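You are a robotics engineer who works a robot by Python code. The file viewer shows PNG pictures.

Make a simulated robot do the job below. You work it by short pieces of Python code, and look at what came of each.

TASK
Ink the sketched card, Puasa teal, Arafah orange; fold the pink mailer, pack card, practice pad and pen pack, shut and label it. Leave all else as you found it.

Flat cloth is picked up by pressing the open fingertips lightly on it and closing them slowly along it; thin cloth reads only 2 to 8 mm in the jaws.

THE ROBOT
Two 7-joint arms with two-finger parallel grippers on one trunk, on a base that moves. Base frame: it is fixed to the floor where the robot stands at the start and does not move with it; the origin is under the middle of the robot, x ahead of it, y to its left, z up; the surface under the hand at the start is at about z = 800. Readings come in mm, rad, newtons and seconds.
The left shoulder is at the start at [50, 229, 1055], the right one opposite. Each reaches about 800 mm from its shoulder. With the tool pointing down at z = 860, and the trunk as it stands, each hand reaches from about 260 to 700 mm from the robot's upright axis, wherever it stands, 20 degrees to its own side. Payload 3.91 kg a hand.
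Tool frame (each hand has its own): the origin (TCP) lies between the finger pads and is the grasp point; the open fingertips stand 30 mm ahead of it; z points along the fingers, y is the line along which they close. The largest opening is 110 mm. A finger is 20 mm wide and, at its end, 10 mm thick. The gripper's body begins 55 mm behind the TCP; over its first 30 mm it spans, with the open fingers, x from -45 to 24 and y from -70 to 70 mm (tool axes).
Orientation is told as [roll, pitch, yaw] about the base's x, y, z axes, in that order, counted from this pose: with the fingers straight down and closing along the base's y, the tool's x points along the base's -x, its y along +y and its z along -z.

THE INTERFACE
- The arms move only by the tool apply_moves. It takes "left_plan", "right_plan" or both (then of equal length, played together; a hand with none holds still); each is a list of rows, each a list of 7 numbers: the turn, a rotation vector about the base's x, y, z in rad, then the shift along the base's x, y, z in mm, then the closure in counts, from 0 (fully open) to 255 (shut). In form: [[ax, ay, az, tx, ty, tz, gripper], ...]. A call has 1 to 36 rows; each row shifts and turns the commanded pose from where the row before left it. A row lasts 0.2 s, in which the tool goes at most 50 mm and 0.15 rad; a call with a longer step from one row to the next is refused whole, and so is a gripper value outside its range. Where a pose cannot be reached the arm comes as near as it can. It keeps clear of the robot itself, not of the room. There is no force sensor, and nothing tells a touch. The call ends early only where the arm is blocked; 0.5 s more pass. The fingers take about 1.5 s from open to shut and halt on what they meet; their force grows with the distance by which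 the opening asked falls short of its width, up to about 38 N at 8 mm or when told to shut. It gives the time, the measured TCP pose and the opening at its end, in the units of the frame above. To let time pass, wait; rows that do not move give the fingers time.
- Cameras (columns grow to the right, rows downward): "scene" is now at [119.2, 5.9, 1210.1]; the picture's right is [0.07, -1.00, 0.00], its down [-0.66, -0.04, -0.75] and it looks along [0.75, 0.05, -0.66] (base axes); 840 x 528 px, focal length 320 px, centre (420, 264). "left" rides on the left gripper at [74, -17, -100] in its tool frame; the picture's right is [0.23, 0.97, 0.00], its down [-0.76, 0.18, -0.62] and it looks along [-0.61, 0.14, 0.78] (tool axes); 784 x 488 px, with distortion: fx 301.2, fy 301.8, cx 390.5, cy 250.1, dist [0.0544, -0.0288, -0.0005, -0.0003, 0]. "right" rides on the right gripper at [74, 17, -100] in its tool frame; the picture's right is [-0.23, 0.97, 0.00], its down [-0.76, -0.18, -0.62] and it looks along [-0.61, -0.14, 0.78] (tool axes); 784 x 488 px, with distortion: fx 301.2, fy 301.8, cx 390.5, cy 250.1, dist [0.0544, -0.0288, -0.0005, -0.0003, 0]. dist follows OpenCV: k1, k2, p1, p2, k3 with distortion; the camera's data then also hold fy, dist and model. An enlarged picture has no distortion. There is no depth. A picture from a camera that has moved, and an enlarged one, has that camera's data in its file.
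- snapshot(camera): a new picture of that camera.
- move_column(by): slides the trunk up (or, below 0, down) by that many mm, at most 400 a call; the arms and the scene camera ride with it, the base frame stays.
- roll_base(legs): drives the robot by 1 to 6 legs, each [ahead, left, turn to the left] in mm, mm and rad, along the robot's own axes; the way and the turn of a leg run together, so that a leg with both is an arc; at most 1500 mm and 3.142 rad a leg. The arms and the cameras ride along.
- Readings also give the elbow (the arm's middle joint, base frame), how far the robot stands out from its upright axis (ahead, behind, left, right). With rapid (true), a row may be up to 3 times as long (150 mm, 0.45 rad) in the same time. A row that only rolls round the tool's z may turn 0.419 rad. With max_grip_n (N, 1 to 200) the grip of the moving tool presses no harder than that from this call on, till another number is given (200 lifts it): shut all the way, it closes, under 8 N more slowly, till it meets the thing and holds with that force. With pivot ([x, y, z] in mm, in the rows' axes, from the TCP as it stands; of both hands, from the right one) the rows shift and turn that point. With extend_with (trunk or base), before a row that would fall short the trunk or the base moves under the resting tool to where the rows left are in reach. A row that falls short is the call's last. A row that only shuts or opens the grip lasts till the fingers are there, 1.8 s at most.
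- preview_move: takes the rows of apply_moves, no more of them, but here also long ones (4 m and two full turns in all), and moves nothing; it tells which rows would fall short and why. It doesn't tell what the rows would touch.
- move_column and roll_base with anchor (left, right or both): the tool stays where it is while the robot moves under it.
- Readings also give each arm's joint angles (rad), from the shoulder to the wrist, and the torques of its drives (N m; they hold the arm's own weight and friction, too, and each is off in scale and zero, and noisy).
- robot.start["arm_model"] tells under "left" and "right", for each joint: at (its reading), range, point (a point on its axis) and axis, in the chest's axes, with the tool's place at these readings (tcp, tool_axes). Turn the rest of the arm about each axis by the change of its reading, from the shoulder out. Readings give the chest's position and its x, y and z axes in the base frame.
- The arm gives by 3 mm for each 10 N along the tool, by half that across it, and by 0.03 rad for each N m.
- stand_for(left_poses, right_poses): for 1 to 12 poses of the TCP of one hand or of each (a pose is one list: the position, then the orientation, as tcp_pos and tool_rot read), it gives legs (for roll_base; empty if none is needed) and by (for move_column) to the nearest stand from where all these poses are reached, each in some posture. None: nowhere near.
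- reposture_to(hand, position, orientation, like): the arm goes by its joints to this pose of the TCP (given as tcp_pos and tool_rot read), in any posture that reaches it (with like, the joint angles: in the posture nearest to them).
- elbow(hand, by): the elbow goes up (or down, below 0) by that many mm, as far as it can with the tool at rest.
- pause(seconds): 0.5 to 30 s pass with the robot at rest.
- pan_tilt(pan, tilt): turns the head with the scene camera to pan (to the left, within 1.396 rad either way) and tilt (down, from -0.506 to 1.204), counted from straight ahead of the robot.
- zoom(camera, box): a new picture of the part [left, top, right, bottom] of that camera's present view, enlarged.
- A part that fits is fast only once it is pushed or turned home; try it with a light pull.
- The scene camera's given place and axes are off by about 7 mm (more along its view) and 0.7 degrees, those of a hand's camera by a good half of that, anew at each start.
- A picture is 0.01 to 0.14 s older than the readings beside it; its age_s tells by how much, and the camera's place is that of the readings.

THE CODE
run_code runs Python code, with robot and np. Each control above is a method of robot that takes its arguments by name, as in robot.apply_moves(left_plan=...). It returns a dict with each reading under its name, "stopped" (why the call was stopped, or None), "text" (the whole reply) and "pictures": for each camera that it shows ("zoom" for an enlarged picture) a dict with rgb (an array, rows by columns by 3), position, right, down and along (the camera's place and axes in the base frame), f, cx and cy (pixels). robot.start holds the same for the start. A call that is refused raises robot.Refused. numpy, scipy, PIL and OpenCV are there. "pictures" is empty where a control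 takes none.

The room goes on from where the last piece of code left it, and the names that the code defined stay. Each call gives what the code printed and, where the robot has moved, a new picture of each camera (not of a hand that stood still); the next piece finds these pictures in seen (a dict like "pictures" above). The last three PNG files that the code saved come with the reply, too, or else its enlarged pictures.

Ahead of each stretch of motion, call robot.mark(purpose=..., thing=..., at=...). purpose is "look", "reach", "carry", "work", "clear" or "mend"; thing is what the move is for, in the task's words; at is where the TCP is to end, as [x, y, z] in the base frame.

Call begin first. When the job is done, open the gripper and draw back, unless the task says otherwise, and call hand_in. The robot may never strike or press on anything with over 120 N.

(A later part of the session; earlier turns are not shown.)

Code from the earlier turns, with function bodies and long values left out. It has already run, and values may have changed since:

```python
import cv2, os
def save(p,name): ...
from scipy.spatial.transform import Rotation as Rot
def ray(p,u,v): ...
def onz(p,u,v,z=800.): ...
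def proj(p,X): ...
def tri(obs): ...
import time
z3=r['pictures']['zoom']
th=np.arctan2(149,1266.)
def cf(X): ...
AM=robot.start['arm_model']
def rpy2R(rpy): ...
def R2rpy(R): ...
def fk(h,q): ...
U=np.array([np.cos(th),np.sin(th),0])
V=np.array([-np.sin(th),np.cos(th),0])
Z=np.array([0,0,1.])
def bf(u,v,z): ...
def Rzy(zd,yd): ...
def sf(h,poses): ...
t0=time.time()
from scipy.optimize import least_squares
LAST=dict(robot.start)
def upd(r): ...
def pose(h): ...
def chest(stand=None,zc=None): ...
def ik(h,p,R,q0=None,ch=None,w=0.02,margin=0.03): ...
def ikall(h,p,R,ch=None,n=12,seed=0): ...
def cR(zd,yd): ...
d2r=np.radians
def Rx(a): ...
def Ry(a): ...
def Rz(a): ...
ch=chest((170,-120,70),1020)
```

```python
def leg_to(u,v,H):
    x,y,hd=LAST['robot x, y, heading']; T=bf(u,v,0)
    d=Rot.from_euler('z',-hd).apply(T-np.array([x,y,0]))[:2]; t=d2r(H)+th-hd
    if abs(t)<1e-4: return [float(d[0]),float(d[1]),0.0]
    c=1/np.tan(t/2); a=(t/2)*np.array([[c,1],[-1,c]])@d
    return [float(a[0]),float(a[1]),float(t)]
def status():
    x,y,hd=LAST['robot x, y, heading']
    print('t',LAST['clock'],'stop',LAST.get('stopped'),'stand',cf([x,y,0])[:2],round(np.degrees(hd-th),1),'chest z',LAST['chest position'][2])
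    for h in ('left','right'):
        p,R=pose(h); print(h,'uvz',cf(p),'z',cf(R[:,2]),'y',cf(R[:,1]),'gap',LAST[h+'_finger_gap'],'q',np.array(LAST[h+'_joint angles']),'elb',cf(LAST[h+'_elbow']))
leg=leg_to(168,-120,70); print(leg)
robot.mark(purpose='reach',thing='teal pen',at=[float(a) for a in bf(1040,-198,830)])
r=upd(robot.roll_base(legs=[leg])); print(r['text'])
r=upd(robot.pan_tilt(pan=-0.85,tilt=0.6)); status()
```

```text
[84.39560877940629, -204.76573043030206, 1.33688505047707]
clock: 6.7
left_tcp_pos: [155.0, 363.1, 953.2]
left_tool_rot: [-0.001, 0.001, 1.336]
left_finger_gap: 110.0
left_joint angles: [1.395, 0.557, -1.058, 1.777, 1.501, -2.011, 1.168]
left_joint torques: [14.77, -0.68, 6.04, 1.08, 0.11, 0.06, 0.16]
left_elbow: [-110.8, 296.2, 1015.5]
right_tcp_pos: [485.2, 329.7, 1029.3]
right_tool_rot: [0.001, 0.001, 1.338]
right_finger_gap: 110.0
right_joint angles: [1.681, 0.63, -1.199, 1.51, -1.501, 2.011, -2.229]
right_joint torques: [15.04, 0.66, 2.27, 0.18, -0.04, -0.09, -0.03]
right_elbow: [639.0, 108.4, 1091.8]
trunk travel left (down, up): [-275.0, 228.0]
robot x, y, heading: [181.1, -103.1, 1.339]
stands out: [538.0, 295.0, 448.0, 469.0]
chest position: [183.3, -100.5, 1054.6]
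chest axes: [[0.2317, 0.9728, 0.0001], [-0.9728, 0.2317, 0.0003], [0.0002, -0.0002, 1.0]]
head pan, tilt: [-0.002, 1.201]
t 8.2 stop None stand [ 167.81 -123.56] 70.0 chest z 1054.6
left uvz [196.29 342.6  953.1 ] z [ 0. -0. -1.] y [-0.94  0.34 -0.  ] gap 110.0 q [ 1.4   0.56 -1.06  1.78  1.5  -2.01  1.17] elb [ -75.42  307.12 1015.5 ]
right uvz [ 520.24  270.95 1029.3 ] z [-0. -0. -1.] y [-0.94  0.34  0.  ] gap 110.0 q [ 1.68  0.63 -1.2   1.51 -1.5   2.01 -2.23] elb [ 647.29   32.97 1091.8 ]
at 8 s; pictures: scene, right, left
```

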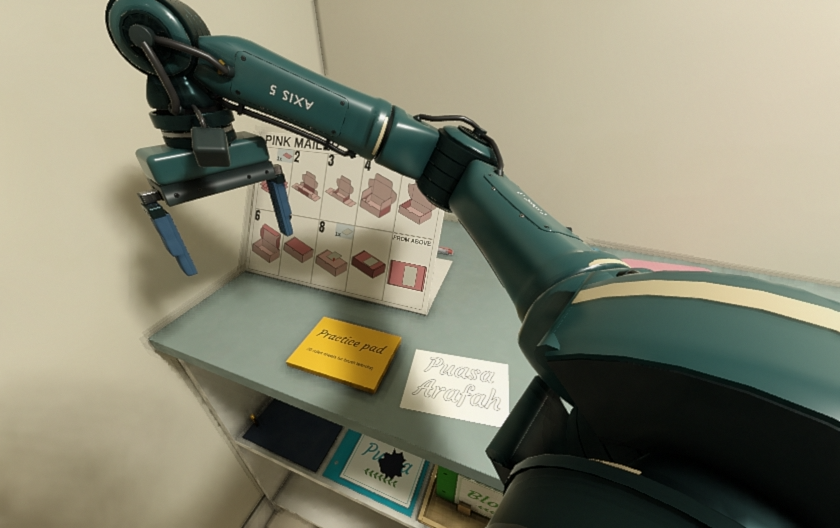

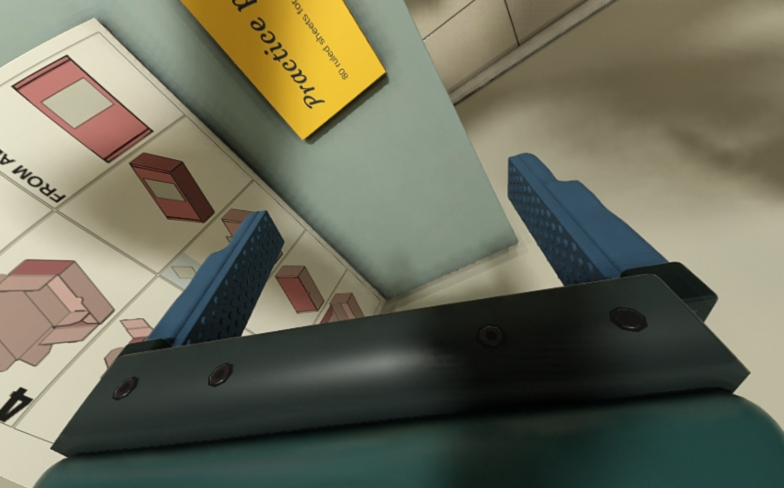

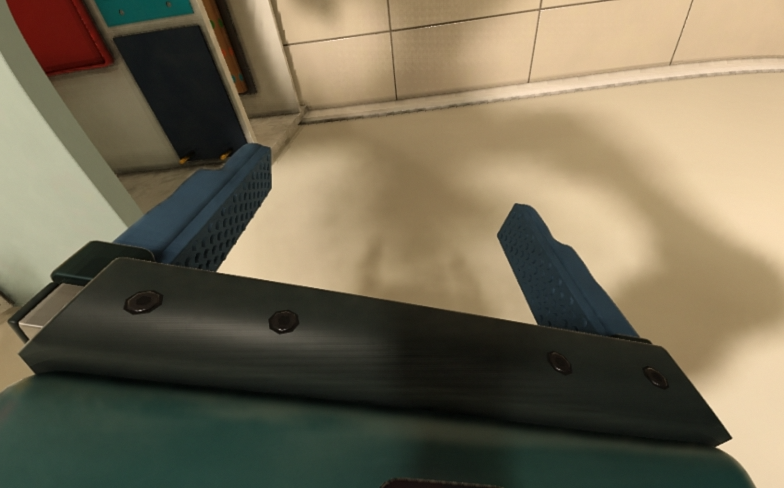

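```python
sc3=seen['scene']; rc3=seen['right']
r=robot.zoom(camera='scene',box=[245,125,455,320]); save(r['pictures']['zoom'],'a.png'); zp=r['pictures']['zoom']
r=robot.zoom(camera='scene',box=[295,150,435,235]); save(r['pictures']['zoom'],'b.png')
r=robot.zoom(camera='scene',box=[245,205,385,295]); save(r['pictures']['zoom'],'c.png')
```

```text
at 8 s; pictures: a.png, b.png, c.png
```

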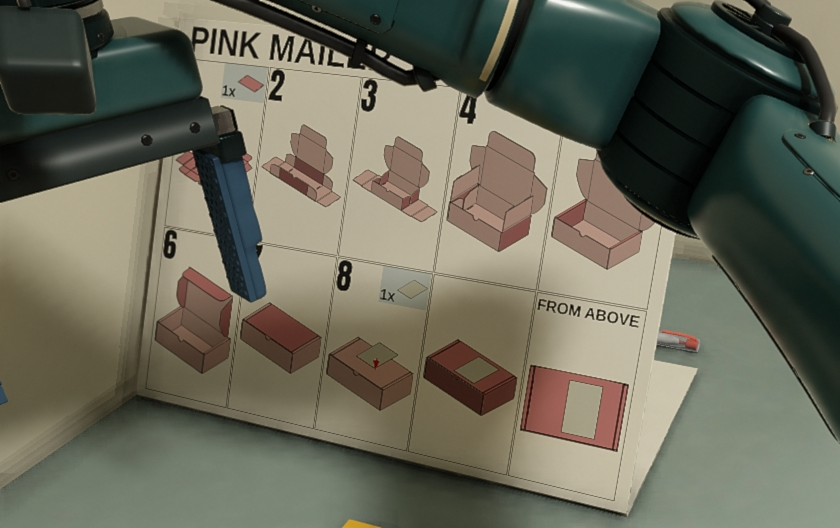

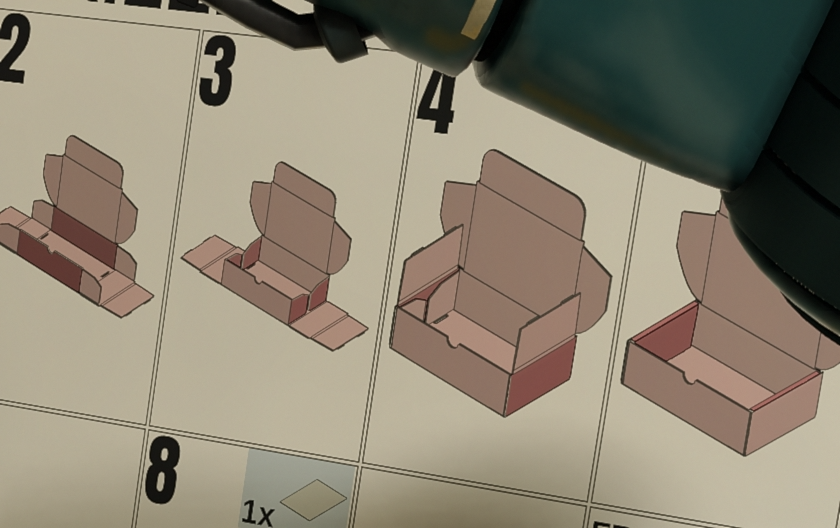

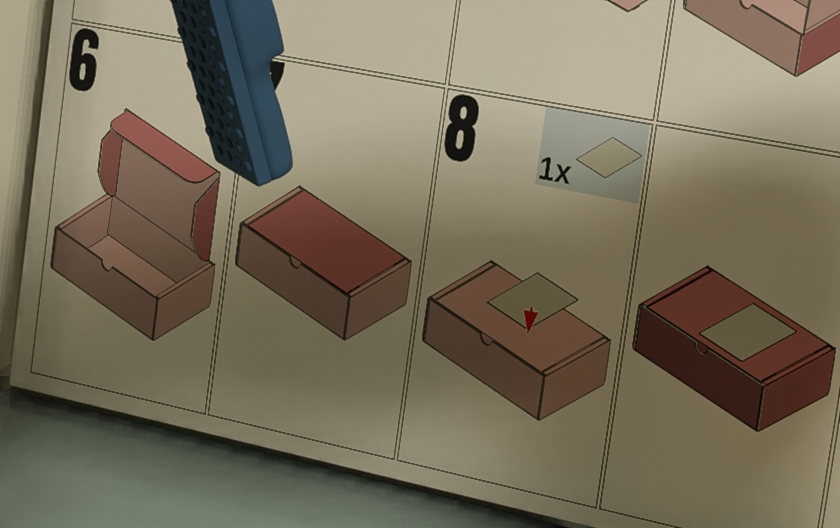

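```python
from scipy.spatial.transform import Slerp
from scipy.interpolate import PchipInterpolator
CMD={h:list(pose(h)) for h in ('left','right')}
GR={'left':0.,'right':0.}
def g2c(g): return float(np.clip(255*(1-g/110.),0,255))
def sync(h): CMD[h]=list(pose(h))
def traj(h,wps,n=None,v=35.,w=0.11,ease=True,lin=False):
    """wps: list of (p,R,gap); None keeps. Returns n poses along a smooth path."""
    P=[CMD[h][0]];Rs=[CMD[h][1]];G=[GR[h]]
    for p,R,g in wps:
        P.append(P[-1] if p is None else np.array(p,float));Rs.append(Rs[-1] if R is None else R);G.append(G[-1] if g is None else g2c(g))
    P=np.array(P); rr=Rot.from_matrix(np.array(Rs))
    seg=[max(np.linalg.norm(P[i+1]-P[i])/v,(rr[i+1]*rr[i].inv()).magnitude()/w,0.2) for i in range(len(P)-1)]
    s=np.r_[0,np.cumsum(seg)]
    if n is None: n=int(np.ceil(s[-1]+(1 if ease else 0)))
    k=np.arange(1,n+1)
    if ease and n>=3:
        sp=np.ones(n); sp[0]=sp[-1]=0.5; t=np.cumsum(sp)/sp.sum()*s[-1]
    else: t=k/n*s[-1]
    t=np.clip(t,0,s[-1])
    if lin or len(P)==2: pp=np.stack([np.interp(t,s,P[:,i]) for i in range(3)],1)
    else: pp=PchipInterpolator(s,P)(t)
    return list(zip(pp,Slerp(s,rr)(t).as_matrix(),np.interp(t,s,G)))
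def rows_of(h,T):
    p,R=CMD[h]; out=[]
    for q,S,g in T:
        out.append([float(a) for a in Rot.from_matrix(S@R.T).as_rotvec()]+[float(a) for a in q-p]+[float(round(g,1))]); p,R=q,S
    return out
def pad(h,T,n):
    T=list(T or [])
    last=T[-1] if T else (CMD[h][0],CMD[h][1],GR[h])
    return T+[last]*(n-len(T))
def play(left=None,right=None,quiet=False,**kw):
    Ts={h:T for h,T in (('left',left),('right',right)) if T is not None}
    n=max(len(T) for T in Ts.values()); Ts={h:pad(h,T,n) for h,T in Ts.items()}
    for i in range(0,n,36):
        args={h+'_plan':rows_of(h,T[i:i+36]) for h,T in Ts.items()}
        r=upd(robot.apply_moves(**args,**kw))
        for h,T in Ts.items():
            e=T[i:i+36][-1]; CMD[h]=[e[0],e[1]]; GR[h]=e[2]
        if r['stopped']:
            print('STOPPED',r['text']); 
            for h in Ts: sync(h)
            return r
    if not quiet:
        for h in Ts:
            p,R=pose(h); print(h,'uvz',cf(p),'err',cf(p-CMD[h][0]),'rot err(deg)',np.degrees(cf(Rot.from_matrix(R@CMD[h][1].T).as_rotvec())),'gap',LAST[h+'_finger_gap'],'q',np.array(LAST[h+'_joint angles']),'elb',cf(LAST[h+'_elbow']).round())
    return r
def prev(left=None,right=None):
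    Ts={h:T for h,T in (('left',left),('right',right)) if T is not None}
    n=max(len(T) for T in Ts.values()); Ts={h:pad(h,T,n) for h,T in Ts.items()}
    if n>36:
        idx=np.unique(np.linspace(0,n-1,36).round().astype(int)); Ts={h:[T[i] for i in idx] for h,T in Ts.items()}
    r=robot.preview_move(**{h+'_plan':rows_of(h,T) for h,T in Ts.items()}); print(r['text']); return r
def mark(purpose,thing,at): robot.mark(purpose=purpose,thing=thing,at=[float(round(a,1)) for a in at])
def sim(h,T,ch=None,q0=None,every=2):
    q=np.array(LAST[h+'_joint angles'] if q0 is None else q0)
    for i,(p,R,g) in enumerate(T):
        q,e,er,pts=ik(h,p,R,q,ch)
        if i%every==0 or i==len(T)-1 or e>1: print(i,cf(p).round(),'q',q,'e',round(e,1),round(er,3),'elb',cf(pts[3]).round(),'wr',cf(pts[5]).round())
    return q
t=d2r(16); Rteal=cR((np.sin(t),0,-np.cos(t)),(np.cos(t),0,np.sin(t)))
Rmid=Slerp([0,1],Rot.from_matrix([CMD['right'][1],Rteal]))
T=traj('right',[(bf(600,40,1010),Rmid(0.35).as_matrix(),90),(bf(760,-130,975),Rmid(0.7).as_matrix(),60),(bf(965,-195,925),Rteal,34)])
print(len(T)); sim('right',T); prev(right=T)
```

```text
27
0 [ 523.  257. 1029.] q [ 1.71  0.69 -1.24  1.59 -1.45  1.98 -2.15] e 0.0 0.0 elb [ 659.   17. 1096.] wr [ 522.  255. 1219.]
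2 [ 535.  201. 1025.] q [ 1.7   0.87 -1.21  1.83 -1.39  1.97 -1.87] e 0.0 0.0 elb [ 686.  -32. 1090.] wr [ 533.  194. 1215.]
4 [ 551.  148. 1021.] q [ 1.71  1.06 -1.19  2.02 -1.34  1.95 -1.65] e 0.0 0.0 elb [ 704.  -86. 1085.] wr [ 546.  136. 1211.]
6 [ 570.   99. 1017.] q [ 1.71  1.25 -1.16  2.16 -1.3   1.94 -1.48] e 0.0 0.0 elb [ 712. -144. 1079.] wr [ 561.   83. 1206.]
8 [ 593.   53. 1012.] q [ 1.72  1.45 -1.15  2.27 -1.29  1.94 -1.37] e 0.0 0.0 elb [ 708. -205. 1071.] wr [ 579.   34. 1200.]
10 [ 619.   10. 1006.] q [ 1.73  1.65 -1.14  2.32 -1.3   1.93 -1.31] e 0.0 0.0 elb [ 692. -265. 1062.] wr [ 599.  -11. 1194.]
12 [649. -33. 999.] q [ 1.74  1.85 -1.15  2.34 -1.34  1.92 -1.31] e 0.0 0.0 elb [ 663. -321. 1051.] wr [ 625.  -56. 1186.]
14 [685. -74. 992.] q [ 1.75  2.03 -1.18  2.3  -1.41  1.9  -1.32] e 0.0 0.0 elb [ 631. -362. 1041.] wr [ 654.  -96. 1178.]
16 [ 724. -108.  983.] q [ 1.74  2.14 -1.23  2.22 -1.51  1.86 -1.32] e 0.0 0.0 elb [ 607. -386. 1035.] wr [ 688. -129. 1168.]
18 [ 767. -133.  974.] q [ 1.73  2.18 -1.28  2.1  -1.6   1.81 -1.28] e 0.0 0.0 elb [ 598. -393. 1035.] wr [ 726. -151. 1158.]
20 [ 813. -154.  963.] q [ 1.72  2.17 -1.32  1.94 -1.68  1.75 -1.21] e 0.0 0.0 elb [ 600. -391. 1036.] wr [ 768. -168. 1147.]
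22 [ 865. -173.  950.] q [ 1.71  2.12 -1.37  1.75 -1.75  1.68 -1.14] e 0.0 0.0 elb [ 612. -381. 1039.] wr [ 816. -182. 1133.]
24 [ 921. -188.  936.] q [ 1.7   2.02 -1.42  1.5  -1.8   1.61 -1.07] e 0.0 0.0 elb [ 633. -361. 1043.] wr [ 869. -192. 1119.]
26 [ 965. -195.  925.] q [ 1.69  1.92 -1.45  1.27 -1.83  1.55 -1.02] e 0.0 0.0 elb [ 654. -335. 1047.] wr [ 913. -195. 1108.]
every row is in reach
at 8 s; pictures: scene
```

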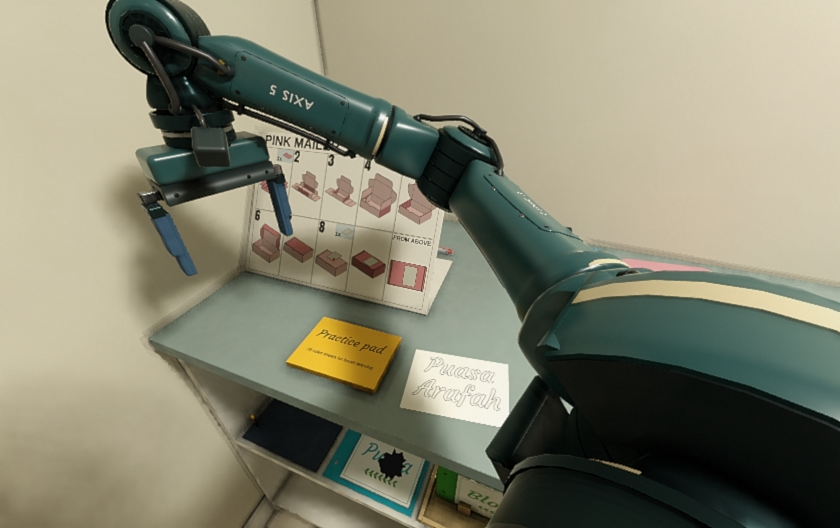

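```python
mark('reach','teal pen',bf(965,-195,925))
r=play(right=T); print(r['text']); print(r['pictures'].keys())
```

```text
right uvz [ 966.99 -195.37  925.1 ] err [ 1.99 -0.37  0.1 ] rot err(deg) [ 0.17 -0.1  -0.02] gap 33.5 q [ 1.49  1.92 -1.35  1.26 -1.73  1.47 -1.01] elb [ 653. -339. 1065.]
clock: 14.4
left_tcp_pos: [154.9, 363.2, 953.2]
left_tool_rot: [-0.001, 0.001, 1.336]
left_finger_gap: 110.0
left_joint angles: [1.395, 0.557, -1.058, 1.777, 1.501, -2.009, 1.168]
left_joint torques: [13.95, -0.69, 6.47, 1.2, 0.12, 0.1, 0.16]
left_elbow: [-110.8, 296.2, 1015.5]
right_tcp_pos: [983.2, -81.0, 925.1]
right_tool_rot: [0.281, 0.003, -1.454]
right_finger_gap: 33.5
right_joint angles: [1.487, 1.918, -1.354, 1.258, -1.731, 1.47, -1.011]
right_joint torques: [0.8, 1.38, 2.52, 0.06, -0.21, -0.16, -0.1]
right_elbow: [687.8, -260.0, 1065.4]
right joints allow a turn about the tool's z of: [4.014, -1.92]
trunk travel left (down, up): [-275.0, 228.0]
robot x, y, heading: [181.1, -103.1, 1.339]
stands out: [490.0, 295.0, 448.0, 818.0]
chest position: [183.1, -100.4, 1054.9]
chest axes: [[0.2315, 0.9728, 0.0], [-0.9728, 0.2315, 0.0], [0.0, 0.0, 1.0]]
head pan, tilt: [-0.848, 0.6]
dict_keys([])
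at 14 s; pictures: scene, right
```

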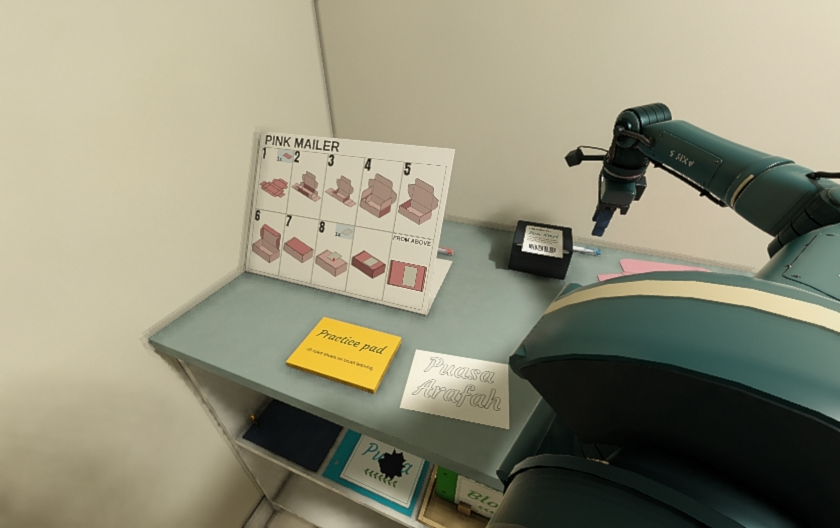

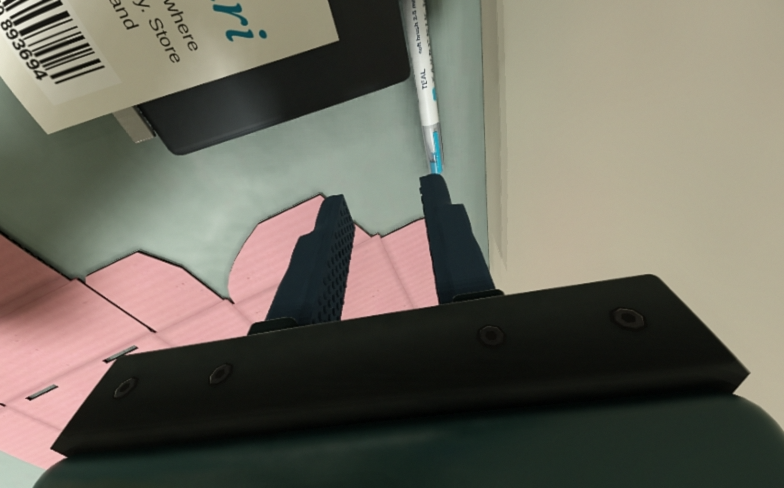

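```python
sc4=seen['scene']; rc4=seen['right']
def zm(cam,box,name=None):
    p=robot.zoom(camera=cam,box=[int(b) for b in box])['pictures']['zoom']
    if name: save(p,name)
    return p
zt=zm('right',[290,0,590,190],'a.png')
zs=zm('scene',[500,190,640,290],'b.png')
zp2=zm('scene',[330,215,470,315],'c.png')
```

```text
at 14 s; pictures: a.png, b.png, c.png
```

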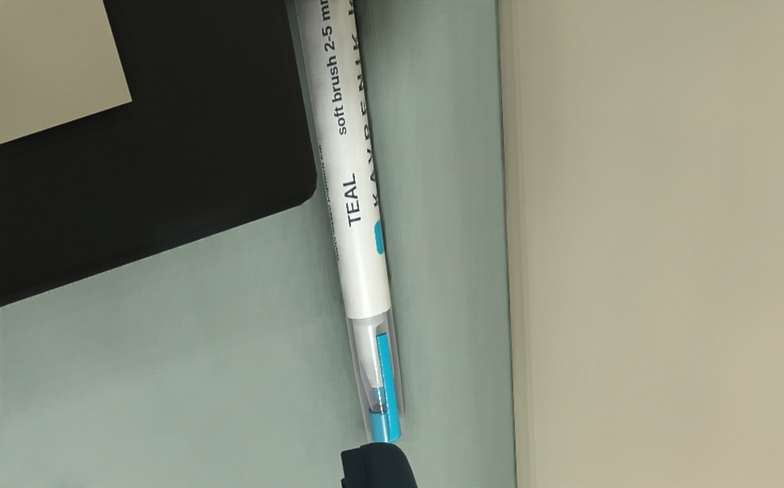

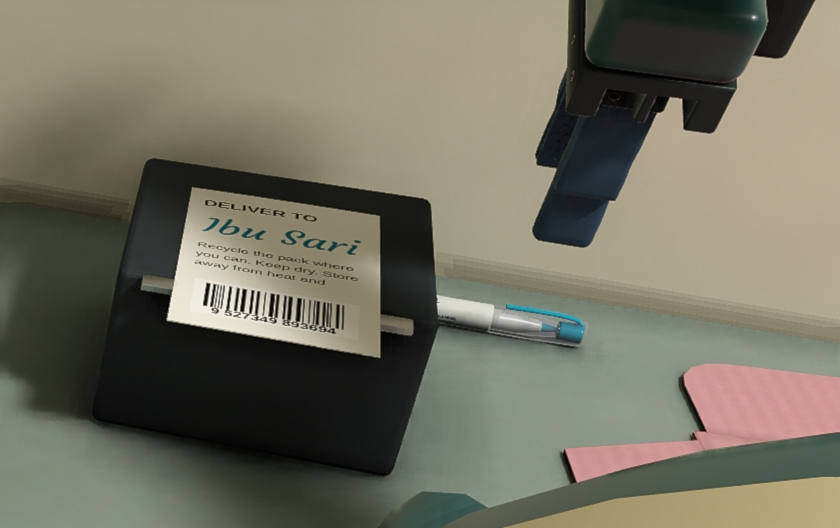

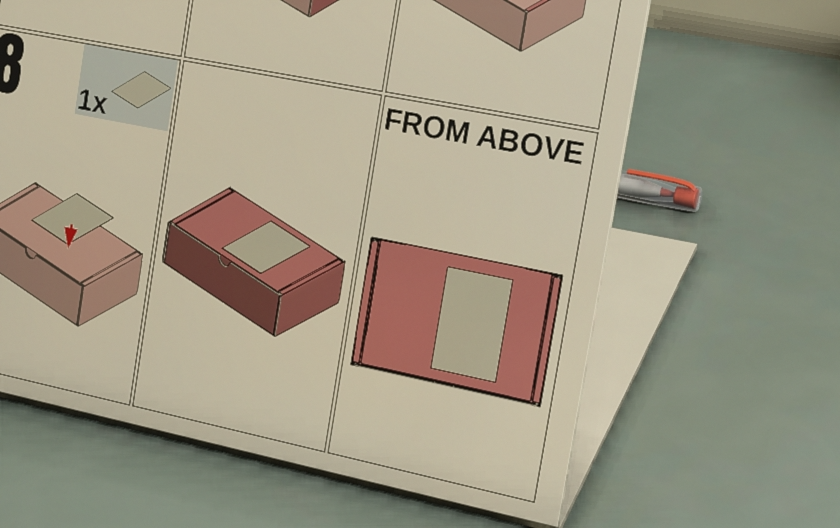

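```python
for n,uv in dict(mouth=(367,312),barrel=(329,20),capend=(388,445)).items(): print(n,cf(onz(zt,*uv,806.5)))
print('widths',np.linalg.norm(onz(zt,345,314,806.5)-onz(zt,389,308,806.5)),np.linalg.norm(onz(zt,359,400,806.5)-onz(zt,405,395,806.5)))
print('wall',cf(onz(zt,498,10)),cf(onz(zt,515,480)),cf(onz(zt,512,10,805)))
print('scene mouth',cf(onz(zs,491,317,806.5)),'end',cf(onz(zs,587,333,806.5)))
X,e=tri([(zt,367,312),(zs,491,317)]);print(cf(X),e)
print('disp top rear right',[cf(tri([(zt,313,200),(zs,430,203)])[0])],tri([(zt,313,200),(zs,430,203)])[1])
print('label rear right',cf(tri([(zt,131,101),(zs,380,215)])[0]),'label front right',cf(tri([(rc4,48,134),(zs,381,358)])[0]))
print('disp front right bottom',cf(tri([(rc4,180,154),(zs,388,474)])[0]))
zf=zm('right',[290,150,490,275])
p,R=pose('right'); g=LAST['right_finger_gap']
def overlay(pic,pts,name,lines=None,col=(255,0,0)):
    im=pic['rgb'].copy()
    for u,v in (proj(pic,pts) if len(pts) else []): cv2.circle(im,(int(round(u*16)),int(round(v*16))),32,col,-1,cv2.LINE_AA,4)
    for L in lines or []:
        uv=proj(pic,L); cv2.polylines(im,[np.round(uv*16).astype(np.int32)],False,col,1,cv2.LINE_AA,4)
    save(im,name); return im
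L=[]
for s in (1,-1):
    L.append([p+R@np.array(a) for a in [(10,s*g/2,0),(10,s*g/2,30),(-10,s*g/2,30),(-10,s*g/2,0)]])
    L.append([p+R@np.array(a) for a in [(10,s*g/2,30),(10,s*(g/2+10),30),(10,s*(g/2+10),10)]])
overlay(zf,[p],'a.png',L);
```

```text
mouth [1034.1  -192.34  806.5 ]
barrel [1035.42 -126.47  806.5 ]
capend [1034.47 -233.23  806.5 ]
widths 13.1461053022331 14.792832393072096
wall [1081.25 -134.48  800.  ] [1080.24 -265.2   800.  ] [1082.2  -135.04  805.  ]
scene mouth [1036.36 -191.12  806.5 ] end [1037.29 -231.65  806.5 ]
[1033.42 -191.17  808.26] [0.58, 0.58]
disp top rear right [array([1003.71, -148.52,  874.04])] [0.63, 0.63]
label rear right [ 976.77 -127.38  877.57] label front right [ 861.2  -129.7   876.26]
disp front right bottom [ 875.78 -153.31  817.57]
at 14 s; pictures: a.png
```

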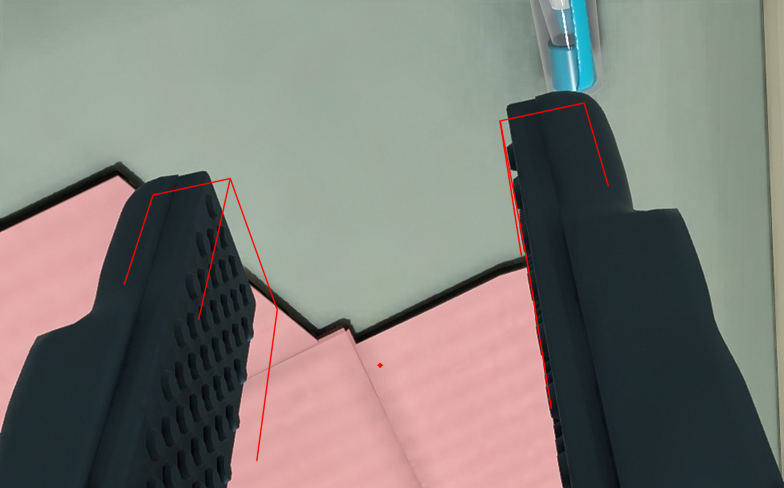

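```python
def in_tool(pic,h_pose,u,v,axis,val):
    p,R=h_pose; o,d=ray(pic,u,v); o=R.T@(o-p); d=R.T@d
    return o+d*(val-o[axis])/d[axis]
hp=pose('right')
for uv in [(124,344),(655,274),(51,450),(750,373),(665,279)]:
    print(uv,in_tool(rc4,hp,*uv,0,24),in_tool(rc4,hp,*uv,2,-55))
print('finger pts on x=10')
for uv in [(207,172),(165,176),(135,190),(92,312),(37,338),(0,440),(507,104),(560,91),(595,100),(634,210),(678,209),(718,325),(780,480)]:
    print(uv,in_tool(zf,hp,*uv,0,10))
zb=zm('scene',[560,90,700,240],'a.png')
```

```text
(124, 344) [ 24.   -61.33 -53.91] [ 25.18 -59.43 -55.  ]
(655, 274) [ 24.    57.83 -57.56] [ 21.    60.19 -55.  ]
(51, 450) [ 24.   -59.45 -78.03] [ -28.38 -142.08  -55.  ]
(750, 373) [ 24.    57.83 -77.5 ] [-25.93  97.3  -55.  ]
(665, 279) [ 24.    58.54 -59.06] [ 19.06  62.52 -55.  ]
finger pts on x=10
(207, 172) [ 10.   -20.06  32.95]
(165, 176) [ 10.   -25.82  34.36]
(135, 190) [ 10.   -29.46  32.25]
(92, 312) [ 10.   -29.53   5.43]
(37, 338) [ 10.   -35.13   2.43]
(0, 440) [ 10.   -34.71 -14.26]
(507, 104) [10.   17.94 33.89]
(560, 91) [10.   24.44 34.31]
(595, 100) [10.   28.08 29.99]
(634, 210) [10.   28.55  4.19]
(678, 209) [10.   32.64  2.76]
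(718, 325) [ 10.    32.37 -16.91]
(780, 480) [ 10.    32.68 -36.46]
at 14 s; pictures: a.png
```

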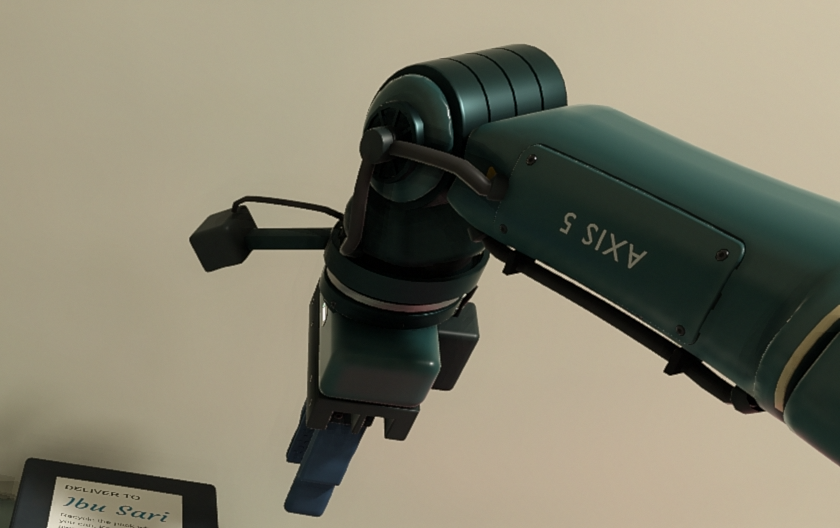

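```python
t=d2r(13.5); Rteal=cR((np.sin(t),0,-np.cos(t)),(np.cos(t),0,np.sin(t)))
cap_t=bf(1034.3,-214,807)
off=bf(2,-0.4,0)   # measured minus commanded
pg=cap_t-26.5*Rteal[:,2]-off
T=traj('right',[(pg-55*Rteal[:,2],Rteal,28),(pg-20*Rteal[:,2],Rteal,26)],v=22)
prev(right=T); mark('reach','teal pen',pg); r=play(right=T)
zt2=zm('right',[290,60,530,260],'a.png'); zs2=zm('scene',[540,200,680,288],'b.png')
```

```text
every row is in reach
right uvz [1022.05 -211.82  852.4 ] err [0.6  1.78 0.18] rot err(deg) [ 0.23 -0.14 -0.31] gap 26.1 q [ 1.42  1.71 -1.55  0.79 -1.53  1.26 -1.25] elb [ 683. -280. 1058.]
at 16 s; pictures: scene, right, a.png, b.png
```

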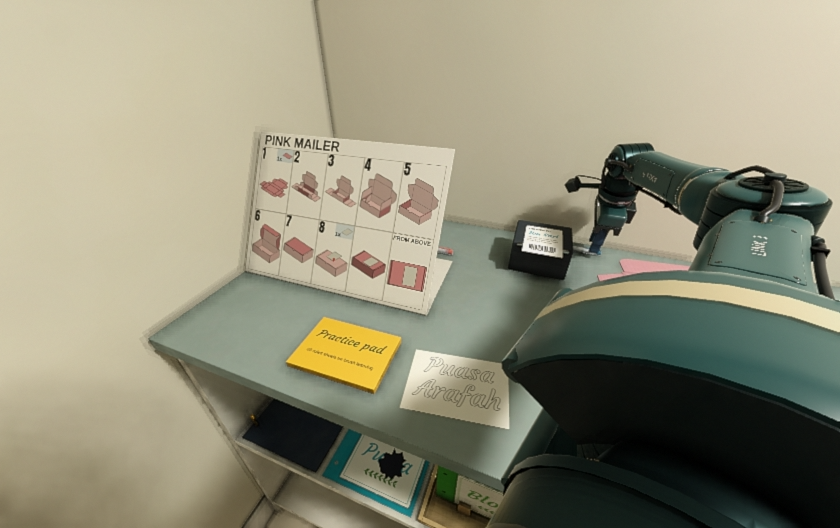

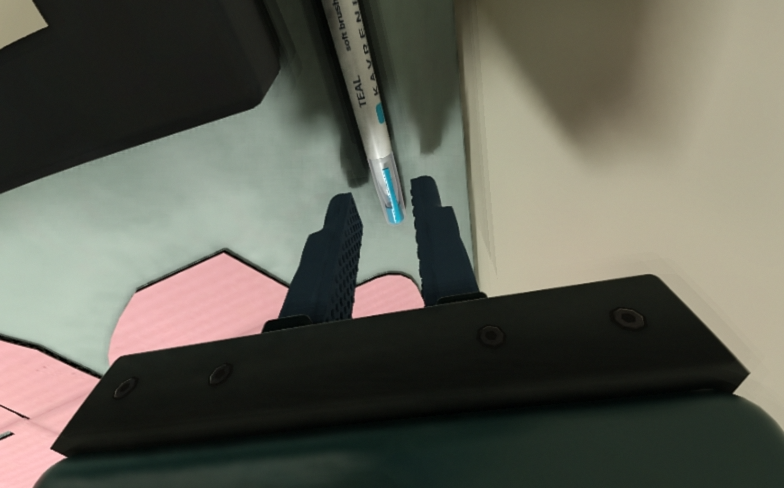

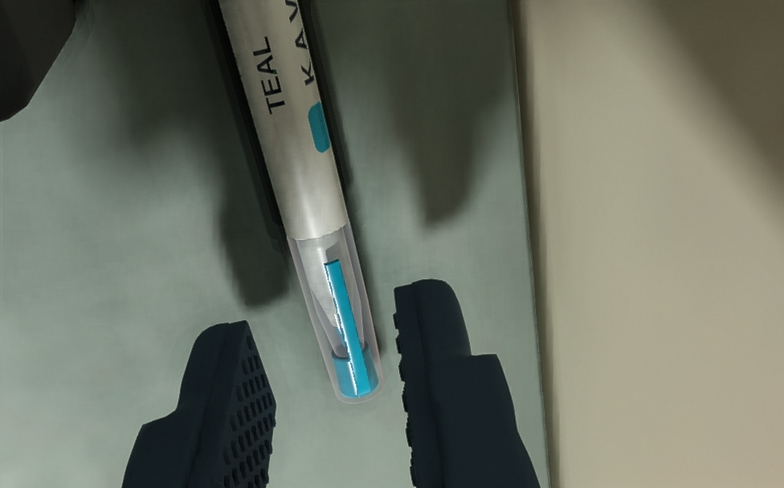

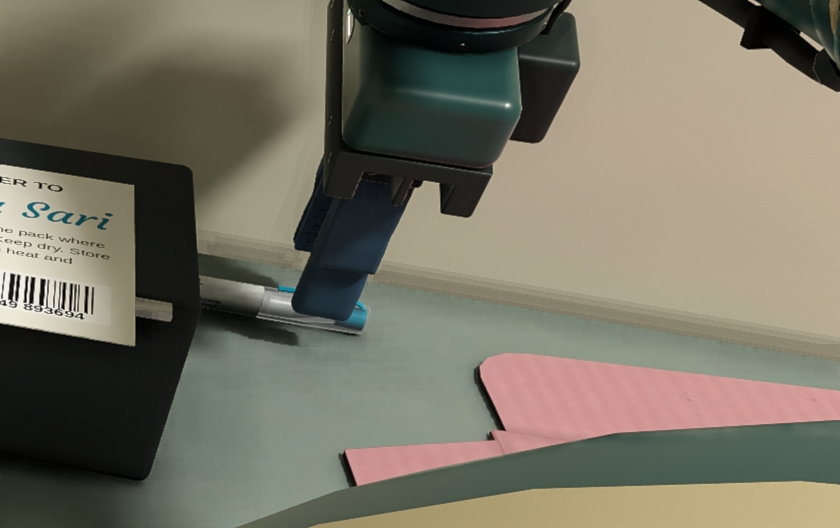

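```python
rc5=seen['right']; hp5=pose('right')
for n,uv in dict(mouth=(317,230),barrel=(262,10),capend=(360,385)).items(): 
    X=onz(zt2,*uv,807); print(n,cf(X),'tool',hp5[1].T@(X-hp5[0]))
print(cf(tri([(zt2,332,261),(zt,383,333)])[0]),tri([(zt2,332,261),(zt,383,333)])[1])
print('mailer corner',cf(tri([(rc5,225,252),(rc4,323,196)])[0]),tri([(rc5,225,252),(rc4,323,196)])[1])
print('wall',cf(onz(zt2,514,10)),cf(onz(zt2,546,480)))
for uv in [(246,321),(395,288)]: print(in_tool(zt2,hp5,*uv,2,30))
```

```text
mouth [1032.39 -194.16  807.  ] tool [17.52 -0.76 46.6 ]
barrel [1032.96 -155.09  807.  ] tool [56.6  -0.44 46.84]
capend [1032.79 -232.04  807.  ] tool [-20.35  -0.14  46.6 ]
[1031.48 -193.6   824.49] [0.5, 0.5]
mailer corner [ 942.29 -216.03  811.51] [0.19, 0.19]
wall [1080.44 -167.96  800.  ] [1078.26 -286.3   800.  ]
[  9.26 -16.54  30.  ]
[ 9.55 12.82 30.  ]
at 16 s; pictures: none, as the robot has not moved
```

```python
p0=CMD['right'][0].copy()
T=traj('right',[(p0+19*Rteal[:,2]+1.2*Rteal[:,1]-V*1.5,Rteal,22)],n=4)
r=play(right=T); print(LAST['right_joint torques'])
zt3=zm('right',[290,110,490,250],'a.png'); zs3=zm('scene',[540,200,680,288],'b.png')
```

```text
right uvz [1027.88 -214.42  834.2 ] err [0.84 0.68 0.18] rot err(deg) [ 0.23 -0.14 -0.19] gap 21.5 q [ 1.39  1.67 -1.62  0.72 -1.45  1.2  -1.29] elb [ 691. -273. 1057.]
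[2.08, 3.79, 1.33, -0.89, -0.06, -0.26, -0.09]
at 18 s; pictures: scene, right, a.png, b.png
```

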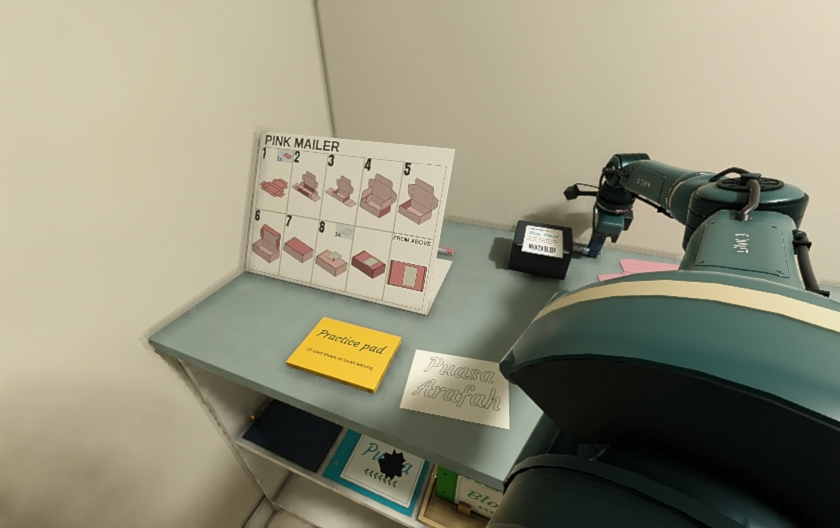

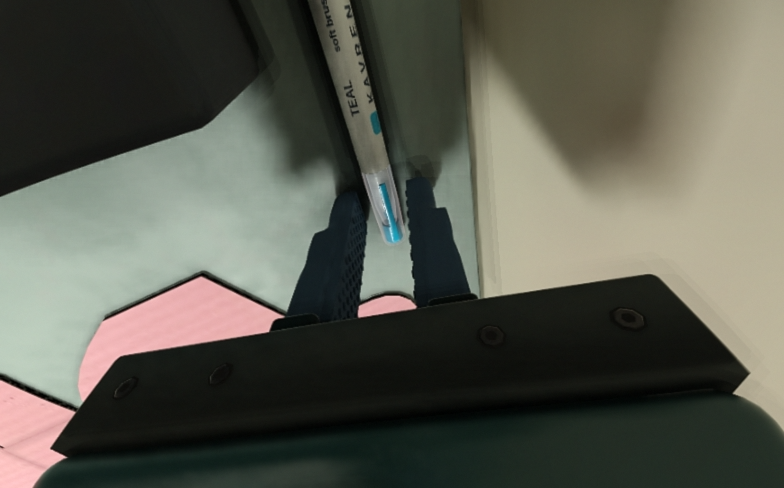

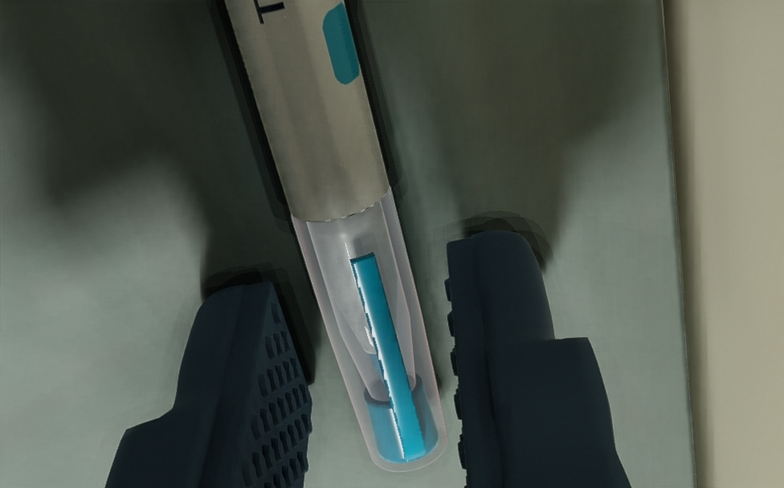

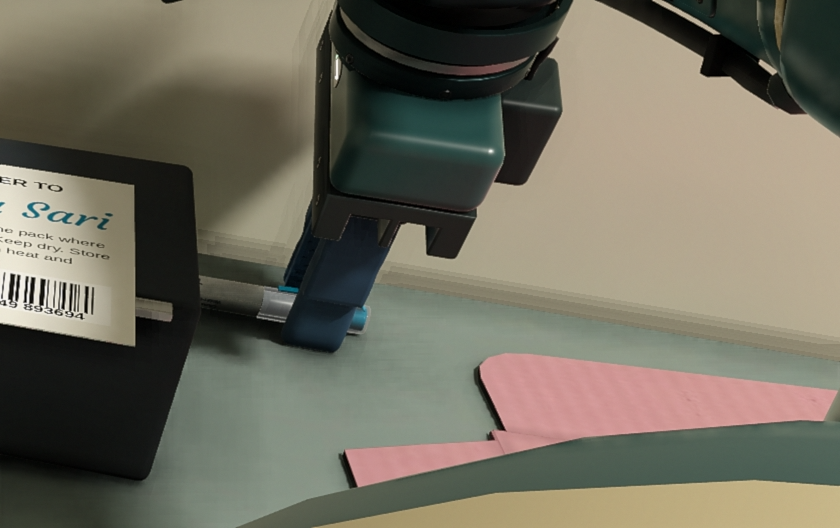

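```python
p0=CMD['right'][0].copy()
T=traj('right',[(p0+2.5*Rteal[:,2],Rteal,22)],n=1)
r=play(right=T)
T=traj('right',[(None,None,0)],n=1)
r=play(right=T,max_grip_n=30)
zt4=zm('right',[290,110,490,250],'a.png')
```

```text
right uvz [1027.77 -214.5   834.1 ] err [0.14 0.6  2.51] rot err(deg) [ 0.29 -0.14 -0.31] gap 21.5 q [ 1.39  1.67 -1.62  0.71 -1.44  1.2  -1.3 ] elb [ 689. -272. 1055.]
right uvz [1028.42 -214.18  833.1 ] err [0.78 0.92 1.51] rot err(deg) [ 0.    0.04 -0.25] gap 11.8 q [ 1.39  1.66 -1.62  0.7  -1.44  1.21 -1.3 ] elb [ 691. -267. 1055.]
at 19 s; pictures: scene, right, a.png
```

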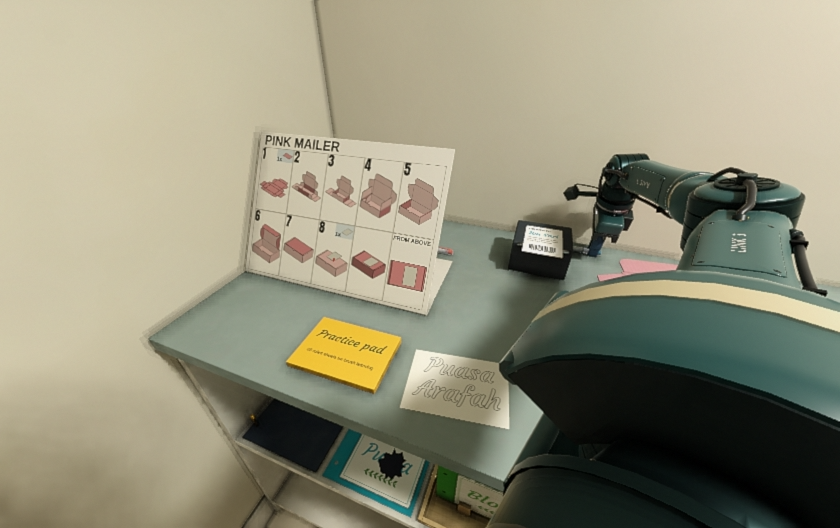

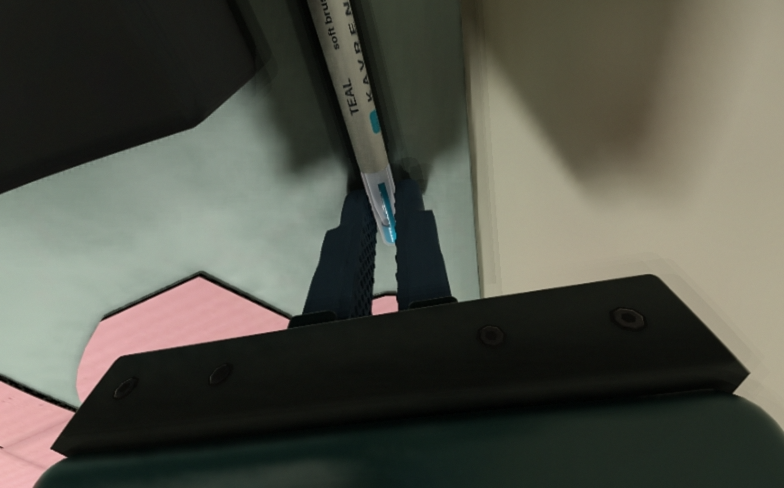

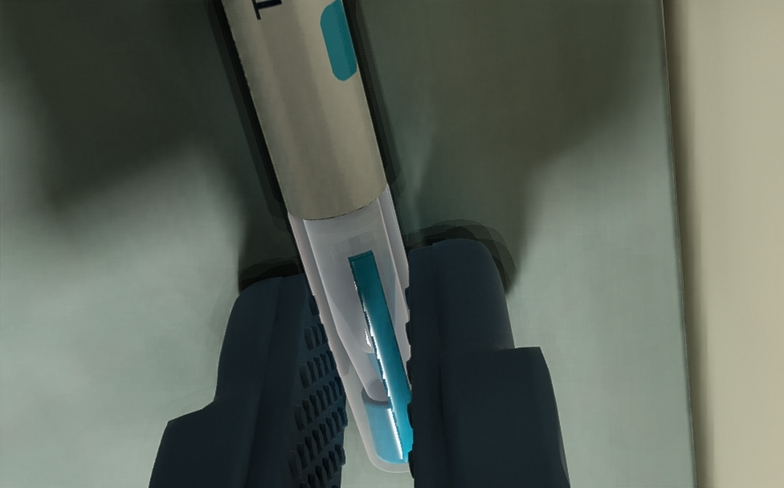

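```python
Pteal=(pose('right')[0].copy(),Rteal.copy()); standA=(167.8,-123.6,70.0)
p0=CMD['right'][0].copy()
T=traj('right',[(p0+Z*35,None,None),(p0+Z*100-U*8,None,None),(bf(930,-225,945),None,None),(bf(770,-230,945),None,None)],v=32)
prev(right=T); mark('carry','teal pen',bf(770,-230,945)); r=play(right=T)
za=zm('right',[250,0,550,260],'a.png')
```

```text
every row is in reach
right uvz [ 770.81 -229.07  945.8 ] err [0.81 0.93 0.8 ] rot err(deg) [-0.11  0.15 -0.25] gap 11.8 q [ 1.65  2.43 -1.31  2.09 -1.65  1.72 -0.72] elb [ 529. -435. 1040.]
at 22 s; pictures: scene, right, a.png
```

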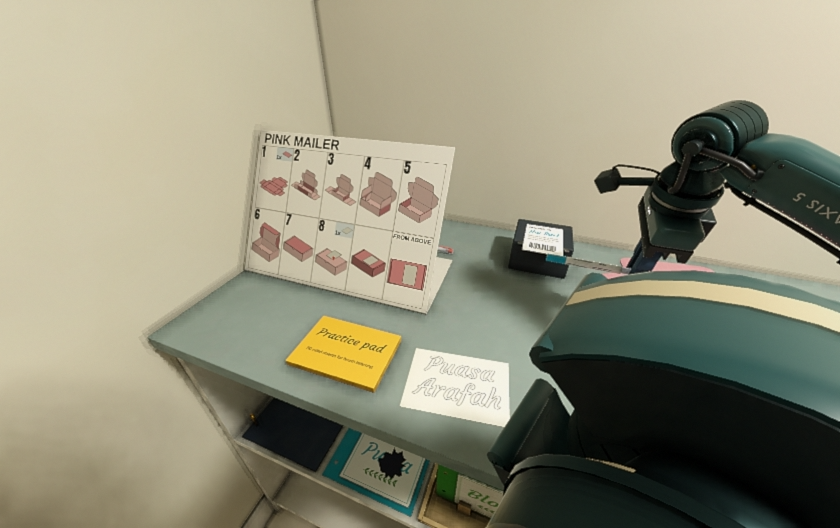

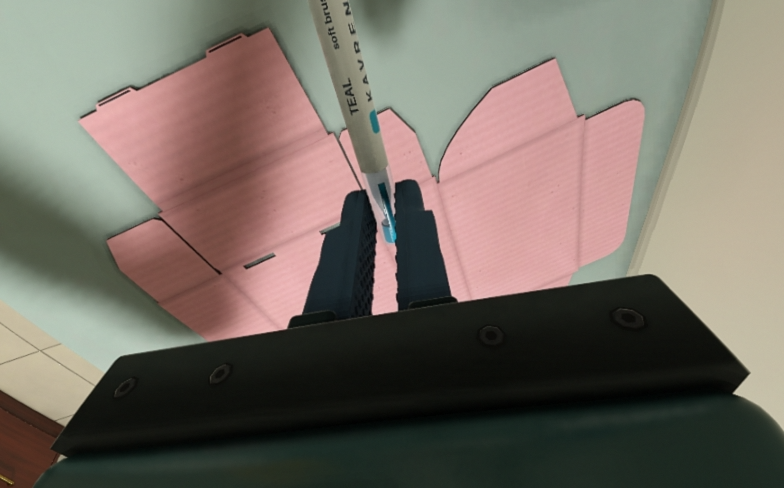

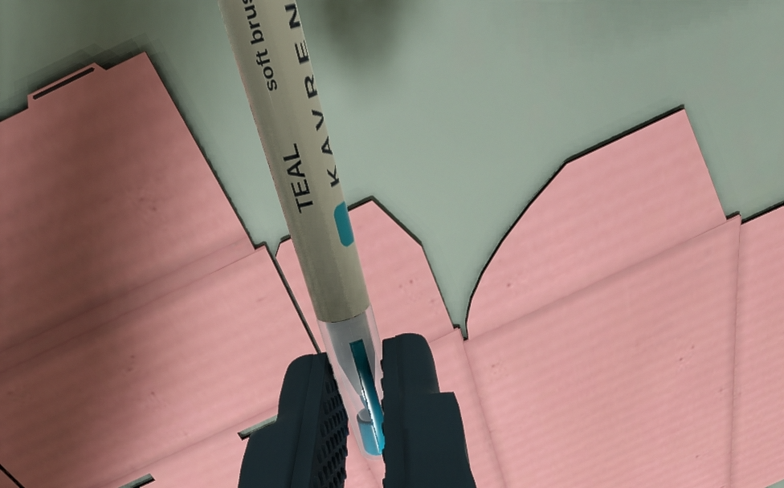

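```python
rc6=seen['right']; hp6=pose('right'); sc6=seen['scene']
zm1=zm('right',[60,10,380,260],'a.png'); zm2=zm('right',[400,30,680,290],'b.png'); zs6=zm('scene',[520,210,660,300],'c.png')
for n,a,b in [('dust corner',(rc6,492,88),(rc4,323,196)),('dust corner',(rc6,492,88),(rc5,225,252))]:
    print(n,cf(tri([a,b])[0]),tri([a,b])[1])
for n,a,b in [('tab near',(rc6,80,118),(z3,192,496)),('tab far',(rc6,269,28),(z3,54,402)),('lid l',(rc6,584,117),(z3,105,184)),('ear',(rc6,107,240),(z3,328,432))]:
    print(n,cf(tri([a,b])[0]),tri([a,b])[1])
print('pen end',hp6[1].T@(onz(zs6,160,285,hp6[0][2]-27)-hp6[0]))
for n,uv in dict(fl=(417,349),fr=(509,364),nl=(400,407),nr=(509,427)).items(): print(n,cf(onz(sc6,*uv)))
```

```text
dust corner [ 934.95 -252.2   718.95] [4.3, 4.3]
dust corner [ 914.6  -240.42  757.72] [3.4, 3.4]
tab near [ 618.58 -160.93  806.11] [4.88, 4.88]
tab far [ 747.05 -144.08  806.04] [6.91, 6.91]
lid l [ 958.77 -257.34  818.6 ] [6.65, 6.65]
ear [ 591.15 -227.85  826.72] [7.65, 7.65]
pen end [135.09  -7.59  25.67]
fl [603.24  75.63 800.  ]
fr [628.08 -71.87 800.  ]
nl [498.3   59.41 800.  ]
nr [524.87 -87.09 800.  ]
at 22 s; pictures: a.png, b.png, c.png
```

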